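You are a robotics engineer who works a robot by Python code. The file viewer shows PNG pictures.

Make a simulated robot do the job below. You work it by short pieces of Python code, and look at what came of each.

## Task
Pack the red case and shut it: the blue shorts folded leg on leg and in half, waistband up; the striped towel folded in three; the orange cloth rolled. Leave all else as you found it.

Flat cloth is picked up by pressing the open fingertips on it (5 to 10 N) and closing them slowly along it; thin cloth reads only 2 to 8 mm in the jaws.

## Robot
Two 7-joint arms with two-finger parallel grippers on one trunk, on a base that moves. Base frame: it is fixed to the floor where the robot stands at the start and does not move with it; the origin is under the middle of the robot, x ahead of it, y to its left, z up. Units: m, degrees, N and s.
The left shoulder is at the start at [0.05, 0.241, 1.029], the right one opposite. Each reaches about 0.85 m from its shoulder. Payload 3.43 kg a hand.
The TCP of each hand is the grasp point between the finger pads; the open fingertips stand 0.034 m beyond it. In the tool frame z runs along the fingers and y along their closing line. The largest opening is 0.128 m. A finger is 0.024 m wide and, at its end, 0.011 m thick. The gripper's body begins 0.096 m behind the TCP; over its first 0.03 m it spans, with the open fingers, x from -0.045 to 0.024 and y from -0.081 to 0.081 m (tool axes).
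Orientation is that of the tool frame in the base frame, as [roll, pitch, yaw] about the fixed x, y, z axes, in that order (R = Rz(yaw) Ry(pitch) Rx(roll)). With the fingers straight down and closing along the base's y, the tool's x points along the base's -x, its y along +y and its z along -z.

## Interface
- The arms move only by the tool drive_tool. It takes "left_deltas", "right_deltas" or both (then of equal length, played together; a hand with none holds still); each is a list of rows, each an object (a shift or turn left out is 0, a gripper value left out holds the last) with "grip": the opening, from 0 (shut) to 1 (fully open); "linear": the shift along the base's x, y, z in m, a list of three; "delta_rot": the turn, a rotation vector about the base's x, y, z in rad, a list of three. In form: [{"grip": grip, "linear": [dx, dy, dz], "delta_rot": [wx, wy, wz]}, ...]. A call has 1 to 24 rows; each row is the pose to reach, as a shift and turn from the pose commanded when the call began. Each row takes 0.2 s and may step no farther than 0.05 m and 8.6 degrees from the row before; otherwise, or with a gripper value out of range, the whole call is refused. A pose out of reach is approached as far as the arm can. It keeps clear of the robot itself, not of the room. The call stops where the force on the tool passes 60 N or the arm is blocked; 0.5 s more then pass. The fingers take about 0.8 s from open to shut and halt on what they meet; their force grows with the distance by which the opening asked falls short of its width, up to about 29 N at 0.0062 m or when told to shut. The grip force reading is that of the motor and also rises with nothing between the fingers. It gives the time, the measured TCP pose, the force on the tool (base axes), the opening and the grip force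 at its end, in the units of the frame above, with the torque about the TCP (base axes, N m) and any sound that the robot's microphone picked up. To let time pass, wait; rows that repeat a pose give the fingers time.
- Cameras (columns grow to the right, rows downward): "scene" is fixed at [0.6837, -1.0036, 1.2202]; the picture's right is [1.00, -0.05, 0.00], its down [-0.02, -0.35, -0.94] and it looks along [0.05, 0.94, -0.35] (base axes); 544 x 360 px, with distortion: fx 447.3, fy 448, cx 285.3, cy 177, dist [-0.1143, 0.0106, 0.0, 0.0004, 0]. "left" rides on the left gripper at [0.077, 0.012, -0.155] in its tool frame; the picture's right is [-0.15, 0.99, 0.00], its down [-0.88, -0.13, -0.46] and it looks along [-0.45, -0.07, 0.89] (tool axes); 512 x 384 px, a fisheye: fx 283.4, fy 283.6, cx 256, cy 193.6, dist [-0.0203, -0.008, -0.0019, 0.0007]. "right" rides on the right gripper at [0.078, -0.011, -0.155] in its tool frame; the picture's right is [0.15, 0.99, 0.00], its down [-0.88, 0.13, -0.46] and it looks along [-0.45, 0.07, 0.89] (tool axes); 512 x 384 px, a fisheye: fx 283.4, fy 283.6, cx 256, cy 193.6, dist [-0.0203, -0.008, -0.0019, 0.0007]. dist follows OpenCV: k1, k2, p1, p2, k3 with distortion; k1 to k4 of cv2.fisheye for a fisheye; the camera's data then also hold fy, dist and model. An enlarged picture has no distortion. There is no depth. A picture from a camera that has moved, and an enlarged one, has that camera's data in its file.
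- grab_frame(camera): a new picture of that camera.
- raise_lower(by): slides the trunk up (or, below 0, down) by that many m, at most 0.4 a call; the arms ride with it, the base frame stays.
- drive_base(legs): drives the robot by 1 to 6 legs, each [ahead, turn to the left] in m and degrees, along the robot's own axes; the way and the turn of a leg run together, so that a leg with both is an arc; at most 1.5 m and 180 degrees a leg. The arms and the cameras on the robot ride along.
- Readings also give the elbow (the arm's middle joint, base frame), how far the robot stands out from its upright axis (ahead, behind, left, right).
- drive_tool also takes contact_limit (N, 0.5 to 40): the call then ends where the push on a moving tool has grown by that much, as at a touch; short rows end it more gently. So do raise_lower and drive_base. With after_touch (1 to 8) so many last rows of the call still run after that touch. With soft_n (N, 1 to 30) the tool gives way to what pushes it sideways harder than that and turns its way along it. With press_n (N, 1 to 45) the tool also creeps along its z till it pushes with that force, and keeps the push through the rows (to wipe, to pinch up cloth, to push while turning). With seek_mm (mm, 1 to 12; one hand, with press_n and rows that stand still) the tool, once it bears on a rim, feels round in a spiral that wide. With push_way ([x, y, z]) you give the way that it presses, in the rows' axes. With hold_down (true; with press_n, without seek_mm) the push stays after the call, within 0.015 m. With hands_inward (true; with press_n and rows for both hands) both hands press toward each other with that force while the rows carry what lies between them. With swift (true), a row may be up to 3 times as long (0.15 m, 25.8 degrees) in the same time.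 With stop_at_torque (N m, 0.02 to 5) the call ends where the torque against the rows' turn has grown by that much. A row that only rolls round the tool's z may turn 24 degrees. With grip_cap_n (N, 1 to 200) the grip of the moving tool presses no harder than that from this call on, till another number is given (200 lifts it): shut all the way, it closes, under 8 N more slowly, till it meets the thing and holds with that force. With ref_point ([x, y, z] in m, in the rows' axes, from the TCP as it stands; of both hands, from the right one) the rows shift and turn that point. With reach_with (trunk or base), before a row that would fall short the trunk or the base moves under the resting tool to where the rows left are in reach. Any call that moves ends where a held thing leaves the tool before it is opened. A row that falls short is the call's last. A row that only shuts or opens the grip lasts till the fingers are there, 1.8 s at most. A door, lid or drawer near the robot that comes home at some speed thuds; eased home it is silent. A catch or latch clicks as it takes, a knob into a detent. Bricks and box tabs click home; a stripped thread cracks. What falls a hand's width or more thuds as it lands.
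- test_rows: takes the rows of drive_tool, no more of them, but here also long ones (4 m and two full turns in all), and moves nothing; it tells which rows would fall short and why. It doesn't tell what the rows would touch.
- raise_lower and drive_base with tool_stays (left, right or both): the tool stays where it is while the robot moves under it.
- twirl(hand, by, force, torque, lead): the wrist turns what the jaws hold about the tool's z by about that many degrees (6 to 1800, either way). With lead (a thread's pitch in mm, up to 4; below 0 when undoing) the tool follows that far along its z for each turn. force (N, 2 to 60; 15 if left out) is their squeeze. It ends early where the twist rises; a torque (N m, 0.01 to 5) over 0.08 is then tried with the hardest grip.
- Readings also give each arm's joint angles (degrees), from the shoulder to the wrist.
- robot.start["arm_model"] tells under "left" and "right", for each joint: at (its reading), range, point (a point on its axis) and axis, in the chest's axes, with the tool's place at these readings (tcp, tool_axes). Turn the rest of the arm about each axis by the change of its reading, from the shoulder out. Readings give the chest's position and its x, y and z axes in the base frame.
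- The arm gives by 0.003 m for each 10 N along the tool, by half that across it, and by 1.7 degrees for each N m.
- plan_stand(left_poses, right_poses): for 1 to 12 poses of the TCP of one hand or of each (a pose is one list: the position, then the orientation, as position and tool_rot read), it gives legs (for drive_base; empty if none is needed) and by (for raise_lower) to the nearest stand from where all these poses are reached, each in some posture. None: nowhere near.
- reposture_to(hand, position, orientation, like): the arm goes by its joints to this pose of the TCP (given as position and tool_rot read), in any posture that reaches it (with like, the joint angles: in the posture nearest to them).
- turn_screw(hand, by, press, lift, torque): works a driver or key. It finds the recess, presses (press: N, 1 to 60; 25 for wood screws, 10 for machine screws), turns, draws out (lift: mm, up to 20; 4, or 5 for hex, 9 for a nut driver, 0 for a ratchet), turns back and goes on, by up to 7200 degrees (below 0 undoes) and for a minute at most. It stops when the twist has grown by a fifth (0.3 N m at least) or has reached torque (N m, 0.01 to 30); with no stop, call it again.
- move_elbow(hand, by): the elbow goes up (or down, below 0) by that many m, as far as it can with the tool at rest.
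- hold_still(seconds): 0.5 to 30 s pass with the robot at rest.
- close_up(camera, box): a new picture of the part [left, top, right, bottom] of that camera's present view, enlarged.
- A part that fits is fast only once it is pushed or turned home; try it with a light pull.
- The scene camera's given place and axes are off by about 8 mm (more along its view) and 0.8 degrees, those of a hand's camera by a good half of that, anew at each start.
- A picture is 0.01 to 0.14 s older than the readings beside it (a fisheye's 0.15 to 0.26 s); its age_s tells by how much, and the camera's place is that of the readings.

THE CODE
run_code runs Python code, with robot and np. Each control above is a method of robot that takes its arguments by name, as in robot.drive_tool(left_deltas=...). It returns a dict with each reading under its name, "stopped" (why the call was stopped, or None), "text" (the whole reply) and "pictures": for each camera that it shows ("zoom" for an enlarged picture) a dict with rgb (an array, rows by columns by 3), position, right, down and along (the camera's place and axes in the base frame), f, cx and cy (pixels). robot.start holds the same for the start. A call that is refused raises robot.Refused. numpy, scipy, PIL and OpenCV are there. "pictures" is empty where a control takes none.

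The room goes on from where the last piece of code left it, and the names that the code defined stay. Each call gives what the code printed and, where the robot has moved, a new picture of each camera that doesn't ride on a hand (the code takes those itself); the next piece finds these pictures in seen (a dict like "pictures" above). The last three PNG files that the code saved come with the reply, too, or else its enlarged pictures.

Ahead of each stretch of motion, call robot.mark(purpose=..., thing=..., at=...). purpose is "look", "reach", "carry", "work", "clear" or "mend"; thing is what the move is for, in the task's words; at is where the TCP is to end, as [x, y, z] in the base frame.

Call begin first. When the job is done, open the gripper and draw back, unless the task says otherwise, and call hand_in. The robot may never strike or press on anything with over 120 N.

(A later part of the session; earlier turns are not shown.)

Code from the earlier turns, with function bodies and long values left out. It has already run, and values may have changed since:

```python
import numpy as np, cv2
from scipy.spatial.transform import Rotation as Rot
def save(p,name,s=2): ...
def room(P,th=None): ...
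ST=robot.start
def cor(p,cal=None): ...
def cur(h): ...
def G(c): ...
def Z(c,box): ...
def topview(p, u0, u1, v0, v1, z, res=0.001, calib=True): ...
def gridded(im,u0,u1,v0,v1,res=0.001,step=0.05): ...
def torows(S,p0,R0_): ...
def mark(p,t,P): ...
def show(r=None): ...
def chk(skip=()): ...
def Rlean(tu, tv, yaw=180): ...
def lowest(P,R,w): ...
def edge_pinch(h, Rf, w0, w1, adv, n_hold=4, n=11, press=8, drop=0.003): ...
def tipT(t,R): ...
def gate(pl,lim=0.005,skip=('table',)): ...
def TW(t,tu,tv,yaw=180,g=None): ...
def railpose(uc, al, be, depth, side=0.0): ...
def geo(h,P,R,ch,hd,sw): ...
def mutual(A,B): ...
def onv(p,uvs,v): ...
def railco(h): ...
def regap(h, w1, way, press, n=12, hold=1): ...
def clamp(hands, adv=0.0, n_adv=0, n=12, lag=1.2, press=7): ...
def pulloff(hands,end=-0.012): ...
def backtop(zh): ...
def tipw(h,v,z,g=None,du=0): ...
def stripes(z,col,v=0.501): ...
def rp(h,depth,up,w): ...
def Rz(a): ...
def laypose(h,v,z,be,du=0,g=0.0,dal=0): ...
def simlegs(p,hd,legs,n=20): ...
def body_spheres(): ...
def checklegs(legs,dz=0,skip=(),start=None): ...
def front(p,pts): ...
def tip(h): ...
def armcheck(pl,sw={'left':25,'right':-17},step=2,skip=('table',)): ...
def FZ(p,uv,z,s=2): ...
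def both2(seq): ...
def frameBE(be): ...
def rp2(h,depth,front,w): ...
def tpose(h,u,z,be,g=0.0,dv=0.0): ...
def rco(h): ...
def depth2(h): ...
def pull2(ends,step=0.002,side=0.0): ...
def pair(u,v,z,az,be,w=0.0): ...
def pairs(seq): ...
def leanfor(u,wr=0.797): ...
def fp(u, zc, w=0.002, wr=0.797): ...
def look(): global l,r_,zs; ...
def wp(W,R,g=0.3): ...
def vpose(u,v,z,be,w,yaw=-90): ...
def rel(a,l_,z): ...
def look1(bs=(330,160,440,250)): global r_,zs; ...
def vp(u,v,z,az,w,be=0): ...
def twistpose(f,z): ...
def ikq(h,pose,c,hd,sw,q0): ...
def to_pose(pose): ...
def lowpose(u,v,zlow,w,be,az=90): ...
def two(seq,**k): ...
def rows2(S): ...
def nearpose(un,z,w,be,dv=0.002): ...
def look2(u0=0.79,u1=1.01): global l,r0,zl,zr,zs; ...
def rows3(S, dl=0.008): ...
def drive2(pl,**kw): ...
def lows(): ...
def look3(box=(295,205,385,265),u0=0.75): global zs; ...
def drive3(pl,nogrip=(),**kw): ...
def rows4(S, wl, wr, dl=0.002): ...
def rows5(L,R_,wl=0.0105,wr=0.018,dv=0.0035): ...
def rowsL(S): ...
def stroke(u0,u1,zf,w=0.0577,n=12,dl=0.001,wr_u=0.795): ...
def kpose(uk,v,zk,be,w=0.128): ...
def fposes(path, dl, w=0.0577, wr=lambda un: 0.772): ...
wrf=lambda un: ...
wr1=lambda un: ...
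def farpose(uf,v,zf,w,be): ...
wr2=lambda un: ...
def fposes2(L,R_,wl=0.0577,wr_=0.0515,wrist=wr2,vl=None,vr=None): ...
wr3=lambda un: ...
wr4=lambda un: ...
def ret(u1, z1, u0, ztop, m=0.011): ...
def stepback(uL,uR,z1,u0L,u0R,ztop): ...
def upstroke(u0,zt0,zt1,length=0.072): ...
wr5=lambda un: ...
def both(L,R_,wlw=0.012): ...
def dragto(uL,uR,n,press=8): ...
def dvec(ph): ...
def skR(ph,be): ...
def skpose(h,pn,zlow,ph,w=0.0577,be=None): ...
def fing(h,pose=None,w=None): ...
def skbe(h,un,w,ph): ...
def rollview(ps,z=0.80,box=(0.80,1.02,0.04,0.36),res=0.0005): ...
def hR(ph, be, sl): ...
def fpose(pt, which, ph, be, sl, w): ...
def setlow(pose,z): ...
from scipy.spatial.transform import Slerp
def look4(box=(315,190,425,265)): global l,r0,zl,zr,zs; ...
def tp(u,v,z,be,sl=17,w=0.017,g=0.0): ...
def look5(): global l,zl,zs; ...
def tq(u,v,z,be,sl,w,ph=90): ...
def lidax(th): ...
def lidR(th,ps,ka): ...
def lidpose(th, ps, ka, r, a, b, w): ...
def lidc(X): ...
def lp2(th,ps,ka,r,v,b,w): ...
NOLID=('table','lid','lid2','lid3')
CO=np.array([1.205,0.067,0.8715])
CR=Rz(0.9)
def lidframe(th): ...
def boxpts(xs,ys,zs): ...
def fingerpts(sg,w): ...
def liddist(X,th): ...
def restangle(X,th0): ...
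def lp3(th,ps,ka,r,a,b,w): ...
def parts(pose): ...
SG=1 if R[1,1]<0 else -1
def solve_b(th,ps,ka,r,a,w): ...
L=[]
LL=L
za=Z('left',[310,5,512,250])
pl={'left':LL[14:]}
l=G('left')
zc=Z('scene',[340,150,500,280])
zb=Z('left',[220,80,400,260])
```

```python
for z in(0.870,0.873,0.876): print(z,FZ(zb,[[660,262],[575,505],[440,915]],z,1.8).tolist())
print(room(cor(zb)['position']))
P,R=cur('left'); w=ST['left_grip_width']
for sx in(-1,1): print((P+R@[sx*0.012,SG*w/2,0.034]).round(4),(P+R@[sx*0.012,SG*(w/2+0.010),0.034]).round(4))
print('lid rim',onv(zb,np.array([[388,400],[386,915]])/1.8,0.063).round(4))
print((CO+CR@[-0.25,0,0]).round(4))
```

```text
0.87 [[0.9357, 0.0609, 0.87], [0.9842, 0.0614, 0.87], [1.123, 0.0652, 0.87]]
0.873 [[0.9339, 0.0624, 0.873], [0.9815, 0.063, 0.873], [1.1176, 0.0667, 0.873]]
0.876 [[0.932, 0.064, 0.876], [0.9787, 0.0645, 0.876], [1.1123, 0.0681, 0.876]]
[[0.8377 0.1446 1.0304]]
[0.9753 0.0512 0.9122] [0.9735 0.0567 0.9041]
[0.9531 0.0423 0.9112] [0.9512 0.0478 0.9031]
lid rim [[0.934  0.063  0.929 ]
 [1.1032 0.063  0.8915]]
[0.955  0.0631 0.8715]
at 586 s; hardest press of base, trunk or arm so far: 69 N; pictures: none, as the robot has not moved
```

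```python
def wedge(de,zc,ps,ka,w=0.066,u=0.955):
    R,yo=lidR(0,ps,ka); R=CR@R
    C=np.array([u,0.063-de,zc]); return (C-R@[0.012,SG*w/2,0.034],R,w/0.128)
K=[(0.020,0.907,126,19),(0.017,0.900,129,19.5),(0.014,0.893,131,20),(0.011,0.8875,133,20),(0.008,0.8835,133,20),(0.006,0.881,133,20),(0.0045,0.879,133,20),(0.003,0.8772,133,20),(0.002,0.876,133,20),(0.001,0.875,133,20),(0,0.874,133,20),(-0.001,0.8733,133,20),(-0.0025,0.873,133,20),(-0.006,0.873,133,20)]
R1=cur('left')[1]; 
for ps,ka in[(124,25),(126,19),(126,25),(126,30)]: print(np.degrees(Rot.from_matrix((CR@lidR(0,ps,ka)[0])@R1.T).magnitude()))
print((R1[:,2]).round(3),R1[:,0].round(3))
sl_=Slerp([0,1],Rot.from_matrix([R1,CR@lidR(0,133,22)[0]]))
L=[]
for i,(de,zc_,ps,ka) in enumerate(K):
    R=sl_(min(1,[0.15,0.42,0.72,0.94,1][min(i,4)])).as_matrix(); C=np.array([0.954,0.063-de,zc_]); L.append((C-R@[0.012,SG*0.033,0.034],R,0.066/0.128))
for A in L:
    fi,fo,bo,ca=parts(A); t_=restangle(fi,14); Y=(fi-CO)@CR
    dc=np.linalg.norm(np.maximum(0,np.maximum(np.array([-0.3,-0.004,-0.1])-Y,Y-np.array([0,0,0.0015]))),axis=1).min()
    print(round(t_,1),'rim',round(dc,4),'outer',round(liddist(fo,max(t_,0)),3))
pl={'left':L}; armcheck(pl,{'left':0},skip=NOLID); print(gate(pl,skip=NOLID+('cleft','cfront')))
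```

```text
12.074734115510315
10.346896395907978
12.240145821327012
15.501858920917138
[ 0.325 -0.744 -0.584] [-0.927 -0.372 -0.042]
11.4 rim 0.0276 outer 0.014
9.7 rim 0.0204 outer 0.013
8.0 rim 0.0129 outer 0.011
6.5 rim 0.0071 outer 0.011
5.0 rim 0.0032 outer 0.013
3.9 rim 0.001 outer 0.016
3.0 rim 0.0023 outer 0.018
2.2 rim 0.0006 outer 0.019
1.6 rim 0.0014 outer 0.021
1.2 rim 0.002 outer 0.022
0.7 rim 0.001 outer 0.023
-0.1 rim 0.001 outer 0.025
-0.1 rim 0.0024 outer 0.025
-0.1 rim 0.0059 outer 0.025
   left d 0.493 0.51 q2min 68.0 q6max 42.0 {'rail': (0.043, 'upper', 13)}
True
at 586 s; hardest press of base, trunk or arm so far: 69 N; pictures: scene
```

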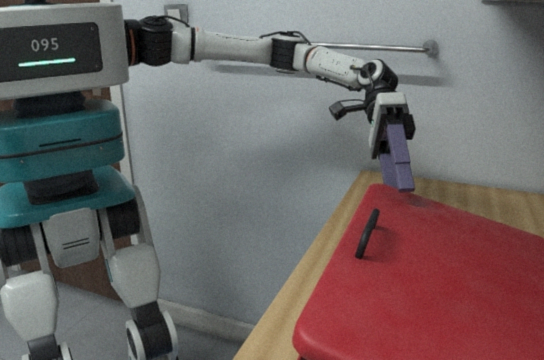

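```python
mark('work','lid of the red case',L[-1][0]); r=drive3(pl,contact_limit=15); chk(NOLID)
print([x for x in r['text'].split('\n') if 'sound' in x.lower() or 'heard' in x.lower() or 'mic' in x.lower()])
l=G('left'); save(l,'h.png',1.5); zb=Z('left',[200,0,440,240]); save(zb,'t.png',1.8)
```

```text
NOTE: None ["left joints allow a turn about the tool's z of: [30.0, -340.0]", 'hardest press of base, trunk or arm so far: 69 N']
t 589.3 chest [0.193 0.058 1.155] hd -35.4
  l [0.9525 0.0681 0.9306] z [ 0.39 -0.69 -0.62] x [-0.92 -0.29 -0.25] F [-0.8 -4.8 11.6] w 0.0636 gf 0.0 elb [0.624 0.407 1.118] q [  66   74  -74   79  -67   36 -145]
  r [ 0.542  -0.3906  1.021 ] z [ 0.37 -0.03 -0.93] x [0.81 0.49 0.31] F [1.7 0.8 2.7] w 0.0585 gf 0.1 elb [ 0.168 -0.464  1.212] q [104  44 -94  99 -88  75  -9]
{'left': array([0.9544, 0.0685, 0.8762]), 'right': array([ 0.5278, -0.3644,  0.9777])}
   left swivel,d (1, 0.495) [(0.01, 'cleft', 'finger'), (0.045, 'rail', 'upper'), (0.048, 'cfront', 'finger')]
   right swivel,d (3, 0.428) [(0.348, 'cright', 'finger'), (0.353, 'cfront', 'finger'), (0.484, 'shelf', 'cam')]
[]
at 589 s; hardest press of base, trunk or arm so far: 69 N; pictures: scene, h.png, t.png
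```

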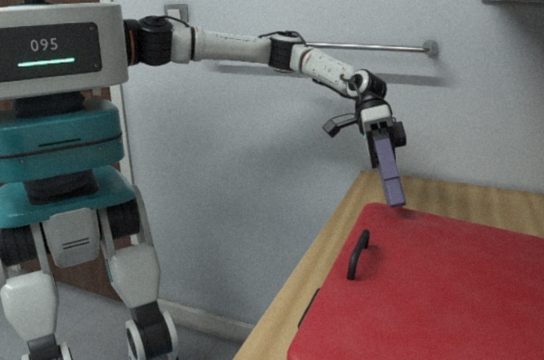

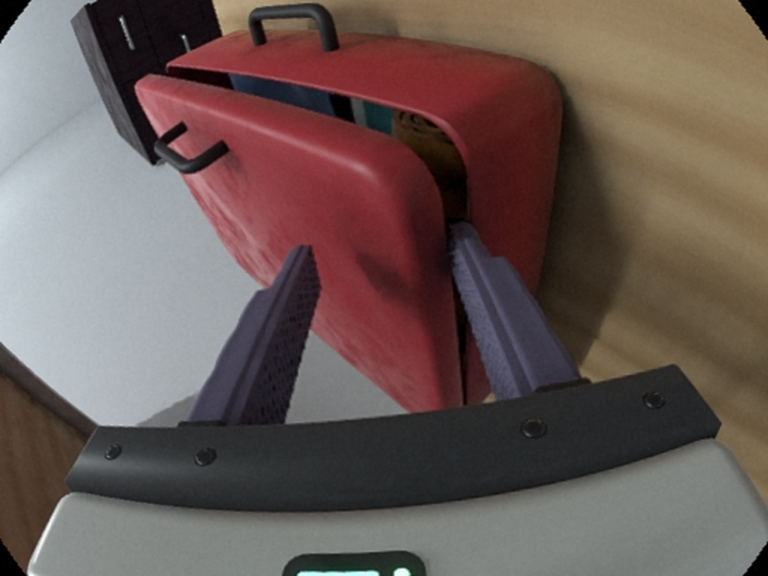

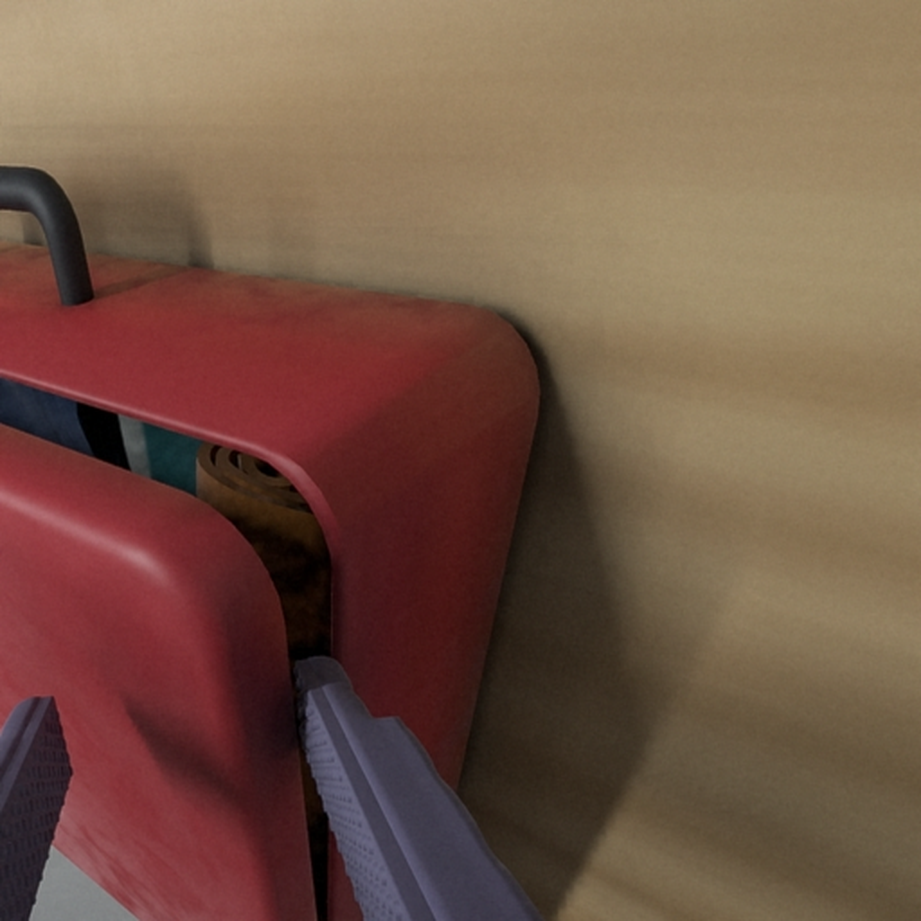

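```python
print(cur('left')[0].round(4),L[-1][0].round(4))
P,R=cur('left'); w=ST['left_grip_width']
for sx in(-1,1): print((P+R@[sx*0.012,SG*w/2,0.034]).round(4),(P+R@[sx*0.012,SG*(w/2+0.010),0.034]).round(4))
for z in(0.873,0.876): print(z,'left rim',FZ(zb,[[333,570],[332,640],[329,900]],z,1.8).tolist(),'front rim',FZ(zb,[[5,376],[130,411],[250,447]],z,1.8).tolist())
print('foot',FZ(zb,[[535,430],[500,605],[462,780],[220,268],[440,302]],0.785,1.8).tolist())
box=(0.84,1.26,-0.38,0.14); save(np.vstack([gridded(topview(l,*box,z,0.0007),*box,0.0007,0.04) for z in(0.873,0.783)]),'t.png',1.0)
```

```text
[0.9525 0.0681 0.9306] [0.9523 0.0728 0.9217]
[0.9766 0.0694 0.889 ] [0.9765 0.0761 0.8815]
[0.9544 0.0625 0.8829] [0.9544 0.0691 0.8754]
0.873 left rim [[0.9309, 0.069, 0.873], [0.9521, 0.0691, 0.873], [1.0831, 0.0697, 0.873]] front rim [[0.9091, -0.0517, 0.873], [0.9076, 0.0046, 0.873], [0.907, 0.0455, 0.873]]
0.876 left rim [[0.9282, 0.0713, 0.876], [0.9489, 0.0713, 0.876], [1.0766, 0.0719, 0.876]] front rim [[0.907, -0.0464, 0.876], [0.9055, 0.0084, 0.876], [0.905, 0.0483, 0.876]]
foot [[0.9355, 0.0724, 0.785], [0.9957, 0.0739, 0.785], [1.0904, 0.0748, 0.785], [0.9072, -0.0449, 0.785], [0.9074, 0.0384, 0.785]]
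at 589 s; hardest press of base, trunk or arm so far: 69 N; pictures: t.png
```

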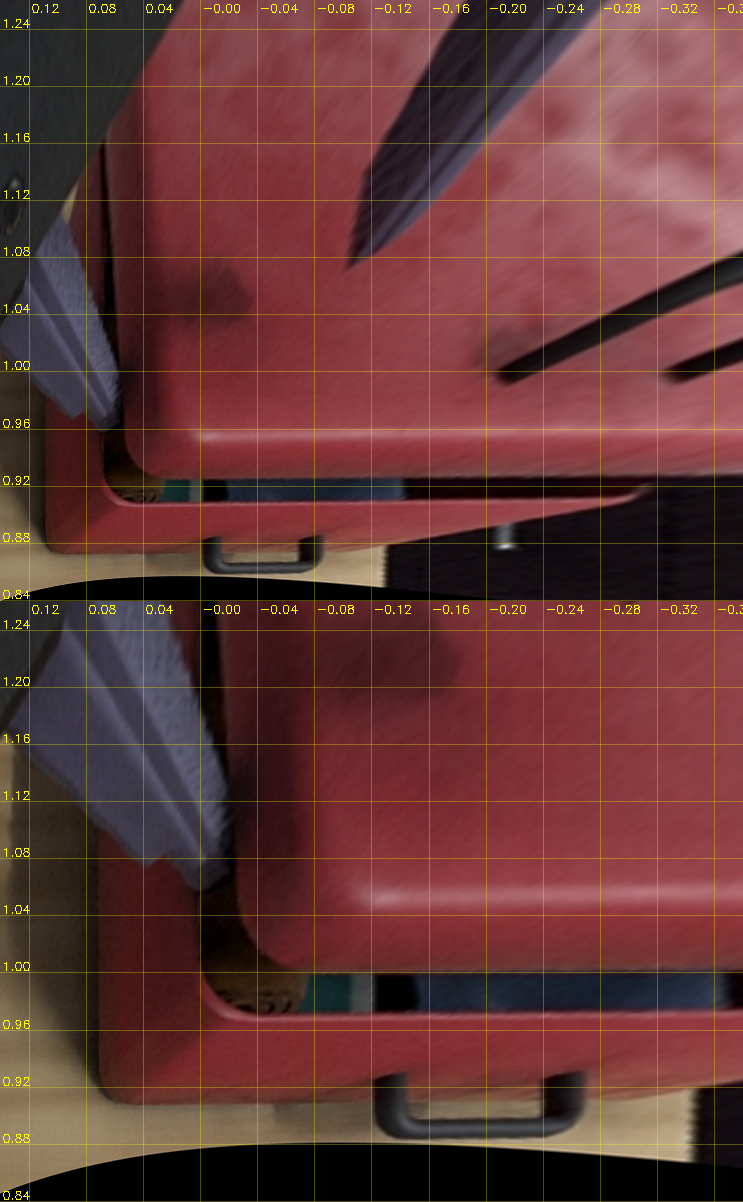

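```python
cmdP,cmdR=L[-1][0],L[-1][1]; R=cmdR
K=[(0.0105,0.880),(0.011,0.8845),(0.0105,0.8855),(0.009,0.8853),(0.007,0.8845),(0.0055,0.883),(0.004,0.8813),(0.003,0.880),(0.002,0.879),(0.001,0.878),(0,0.877),(-0.001,0.876),(-0.003,0.8755),(-0.007,0.8755)]
L2=[(np.array([0.954,0.074-de,zc_])-R@[0.012,SG*0.033,0.034],R,0.066/0.128) for de,zc_ in K]
rows=torows(L2,cmdP,cmdR)
for x in rows: x.pop('grip')
print(rows[0],rows[-1])
mark('work','lid of the red case',L2[-1][0]); r=robot.drive_tool(left_deltas=rows); show(r)
print(cur('left')[0].round(4),L2[-1][0].round(4))
l=G('left'); save(l,'h.png',1.5); zb=Z('left',[200,0,440,240]); save(zb,'t.png',1.8)
```

```text
{'linear': [-0.0022520598983036023, -0.0050177909695854036, 0.006999999999999895], 'delta_rot': [0.0, 0.0, 0.0]} {'linear': [0.004913585232662399, 0.010947907570004503, 0.0024999999999999467], 'delta_rot': [0.0, 0.0, 0.0]}
NOTE: None ["left joints allow a turn about the tool's z of: [20.0, -340.0]", 'hardest press of base, trunk or arm so far: 69 N']
t 592.5 chest [0.194 0.058 1.155] hd -35.4
  l [0.9524 0.0844 0.9241] z [ 0.38 -0.67 -0.63] x [-0.92 -0.29 -0.25] F [-0.5 -0.   1.2] w 0.0655 gf 0.0 elb [0.619 0.414 1.119] q [  66   75  -74   79  -66   36 -147]
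  r [ 0.5428 -0.3905  1.0208] z [ 0.37 -0.03 -0.93] x [0.81 0.49 0.31] F [2.3 0.5 3. ] w 0.0585 gf 0.1 elb [ 0.168 -0.464  1.212] q [104  44 -94  99 -88  75  -9]
[0.9524 0.0844 0.9241] [0.9523 0.0848 0.9242]
at 592 s; hardest press of base, trunk or arm so far: 69 N; pictures: scene, h.png, t.png
```

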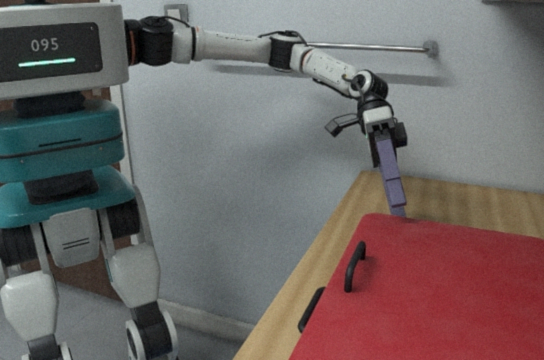

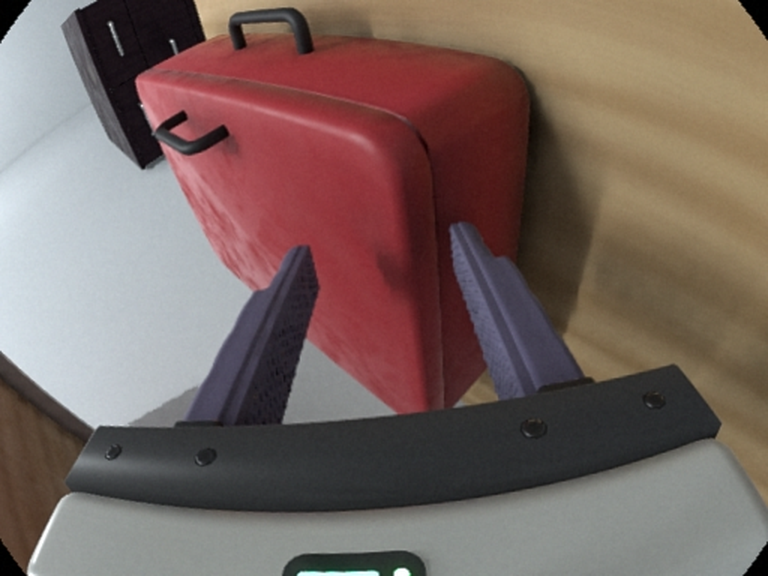

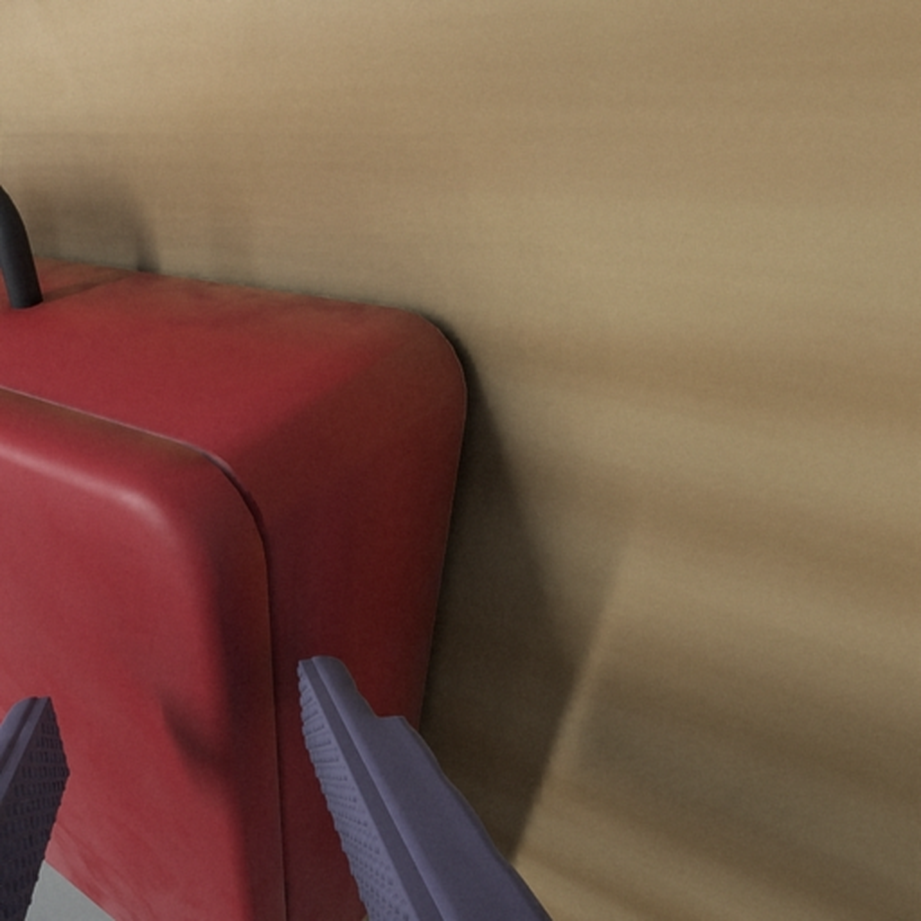

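```python
z1=Z('left',[235,60,325,150]); z2=Z('left',[250,190,335,275]); z3=Z('left',[85,10,235,110])
save(np.hstack([z1['rgb'],z2['rgb']]),'h.png',1.4); save(z3,'t.png',1.8); zc=Z('scene',[270,200,420,360]); save(zc,'a.png',1.6)
print(r['text'])
```

```text
time_s: 592.5
left_position: [0.9035, -0.313, 0.9241]
left_tool_rot: [-130.9, 14.5, 173.0]
left_force: [-0.5, 0.2, 1.2]
left_ft_torque: [-0.05, 0.05, -0.03]
left_grip_width: 0.0655
left_gripper_force: 0.0
left_joint angles: [65.5, 75.0, -73.6, 79.1, -66.0, 36.5, -146.9]
left_elbow: [0.734, 0.124, 1.119]
right_position: [0.3353, -0.5785, 1.0208]
right_tool_rot: [167.4, -17.9, 7.0]
right_force: [2.3, -0.5, 3.0]
right_ft_torque: [-0.19, 0.36, 0.18]
right_grip_width: 0.0585
right_gripper_force: 0.1
right_joint angles: [104.1, 44.0, -93.6, 98.7, -88.2, 74.8, -8.8]
right_elbow: [-0.037, -0.492, 1.212]
left joints allow a turn about the tool's z of: [20.0, -340.0]
trunk travel left (down, up): [-0.327, 0.074]
robot x, y, heading: [0.1991, -0.0291, -59.6]
stands out: [0.65, 0.28, 0.6, 0.51]
chest position: [0.2008, -0.0261, 1.1554]
chest axes: [[0.5088, -0.8609, -0.0001], [0.8609, 0.5088, 0.0], [0.0001, -0.0001, 1.0]]
hardest press of base, trunk or arm so far: 69 N
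stops so far: 2
at 592 s; hardest press of base, trunk or arm so far: 69 N; pictures: h.png, t.png, a.png
```

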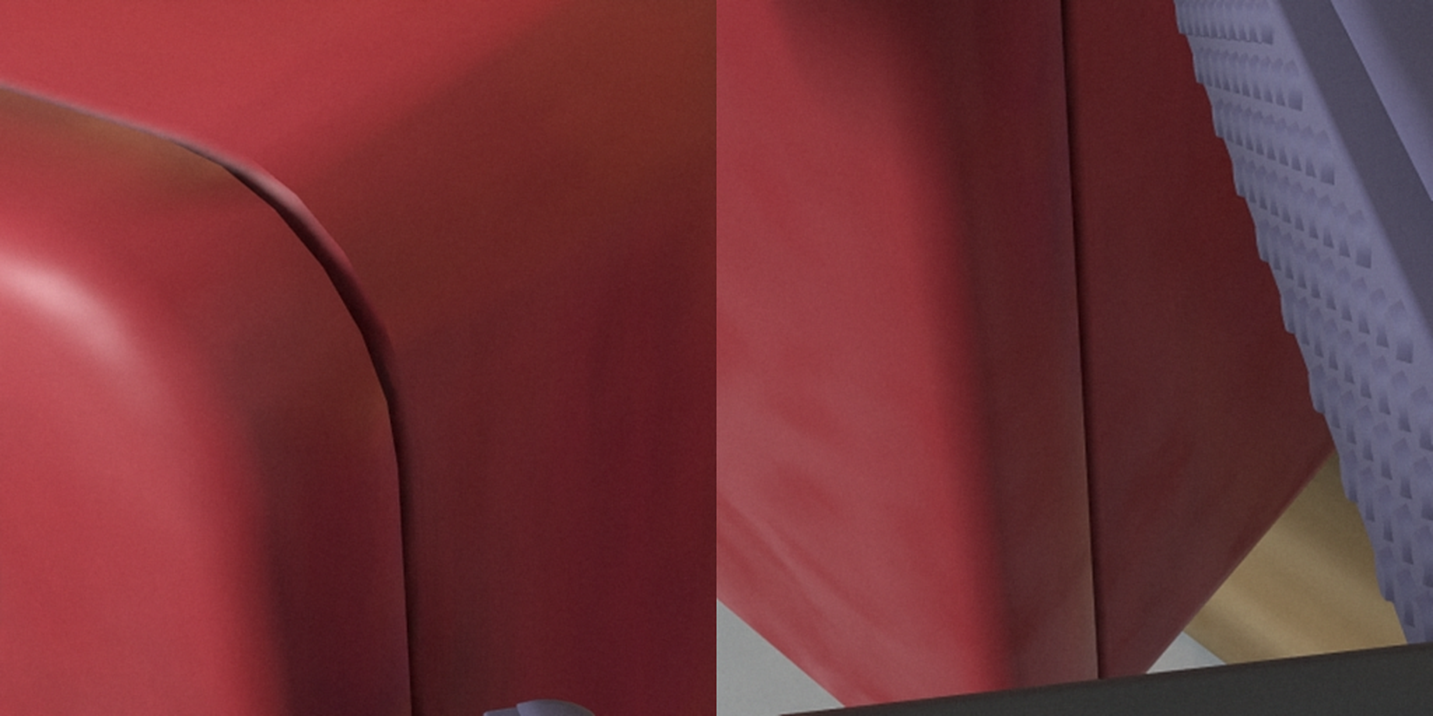

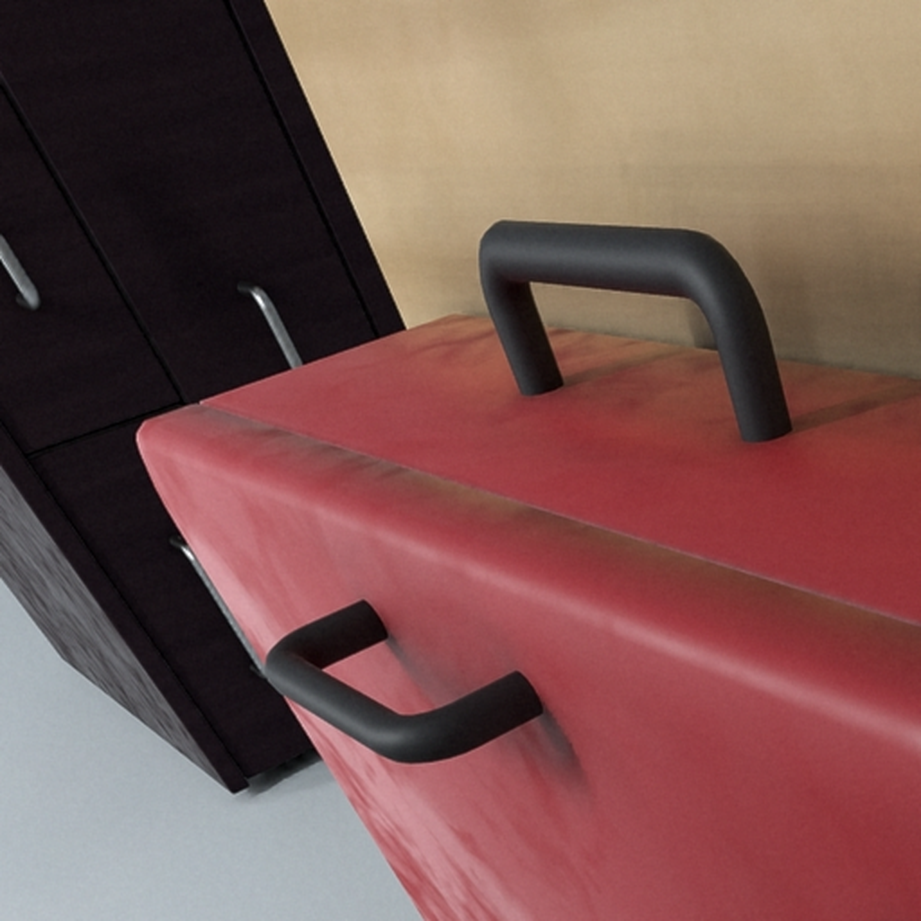

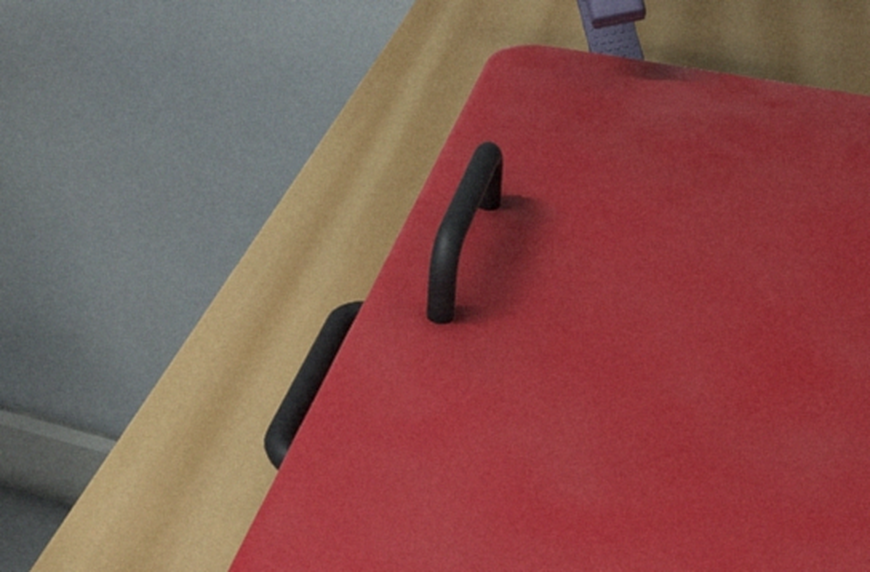

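```python
p0,R0=cur('left'); t0=p0+0.034*R0[:,2]
z1_=np.array([0.2,-0.25,-0.95]); z1_/=np.linalg.norm(z1_); ax=np.cross(R0[:,2],z1_); ang=np.arcsin(np.linalg.norm(ax)); ax/=np.linalg.norm(ax)
t1=np.array([0.92,0.15,1.0]); L=[]
for x in np.linspace(0,1,9)[1:]:
    f=0.3*x+0.7*(3*x*x-2*x**3); R=Rot.from_rotvec(ax*ang*f).as_matrix()@R0
    L.append((t0+(t1-t0)*f-0.034*R[:,2],R,(0.066+0.02*f)/0.128))
for A in L:
    X=np.vstack(parts(A)[:3]); print(round(np.linalg.norm(np.maximum(0,np.maximum(np.array([0.905,-0.33,0.78])-X,X-np.array([1.21,0.075,0.901]))),axis=1).min(),3),end=' ')
pl={'left':L}; print(); armcheck(pl,{'left':0},step=1,skip=NOLID)
if gate(pl,skip=NOLID+('cleft',)):
    mark('clear','red case',L[-1][0]); r=drive3(pl); chk(NOLID)
    l=G('left'); save(l,'h.png',1.6)
    box=(0.84,1.26,-0.38,0.14); save(gridded(topview(l,*box,0.895,0.0007),*box,0.0007,0.04),'t.png',1.2)
```

```text
0.013 0.026 0.043 0.066 0.083 0.096 0.108 0.114 
   left d 0.487 0.502 q2min 68.0 q6max 81.0 {'rail': (0.034, 'upper', 1)}
NOTE: None ["left joints allow a turn about the tool's z of: [40.0, -290.0]", 'hardest press of base, trunk or arm so far: 69 N']
t 594.5 chest [0.194 0.058 1.155] hd -35.4
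  l [0.9125 0.159  1.033 ] z [ 0.2  -0.25 -0.95] x [-0.96 -0.22 -0.15] F [-1.7 -1.   0.5] w 0.0866 gf 0.1 elb [0.637 0.391 1.163] q [  91   71  -72   77  -91   90 -126]
  r [ 0.5427 -0.3904  1.0208] z [ 0.37 -0.03 -0.93] x [0.81 0.49 0.31] F [1.1 0.5 2.2] w 0.0585 gf 0.0 elb [ 0.168 -0.464  1.212] q [104  44 -94  99 -88  75  -9]
{'left': array([0.8987, 0.197 , 0.984 ]), 'right': array([ 0.5285, -0.3642,  0.9775])}
   left swivel,d (-15, 0.501) [(0.063, 'rail', 'upper'), (0.128, 'shelf', 'body'), (0.146, 'cleft', 'finger')]
   right swivel,d (3, 0.428) [(0.347, 'cright', 'finger'), (0.352, 'cfront', 'finger'), (0.483, 'shelf', 'cam')]
at 595 s; hardest press of base, trunk or arm so far: 69 N; pictures: scene, h.png, t.png
```

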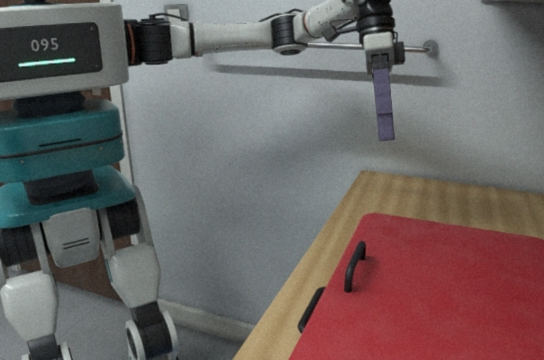

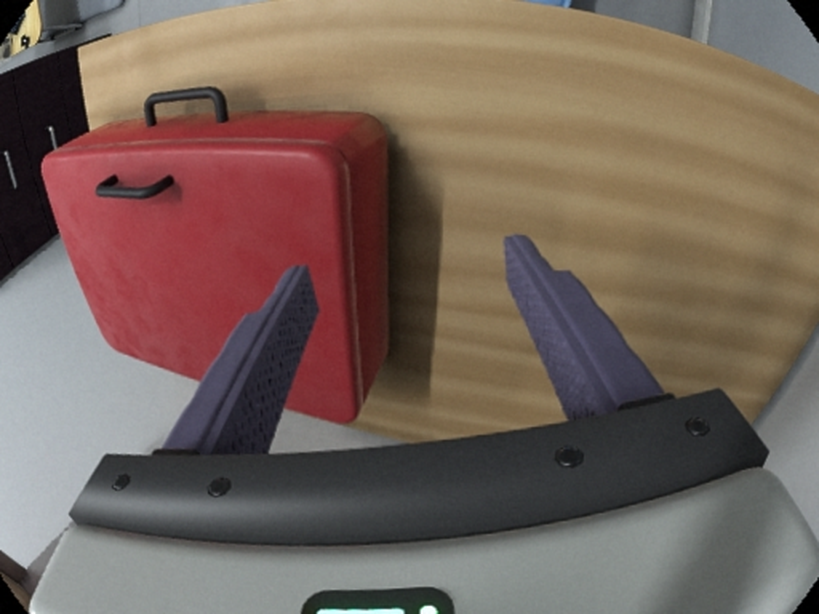

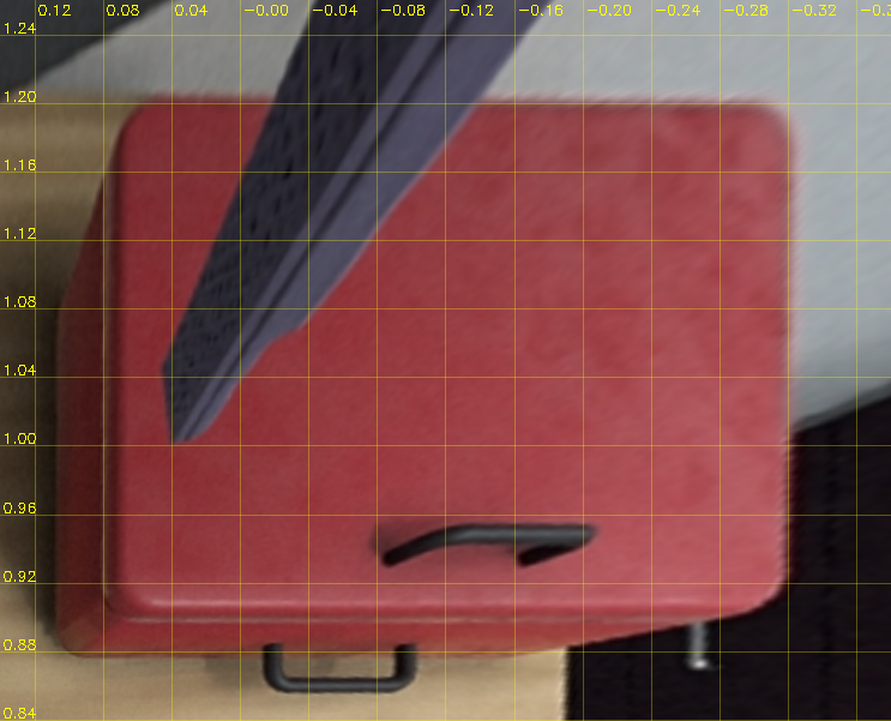

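Request:
hand_in()

```text
Handed in.
```

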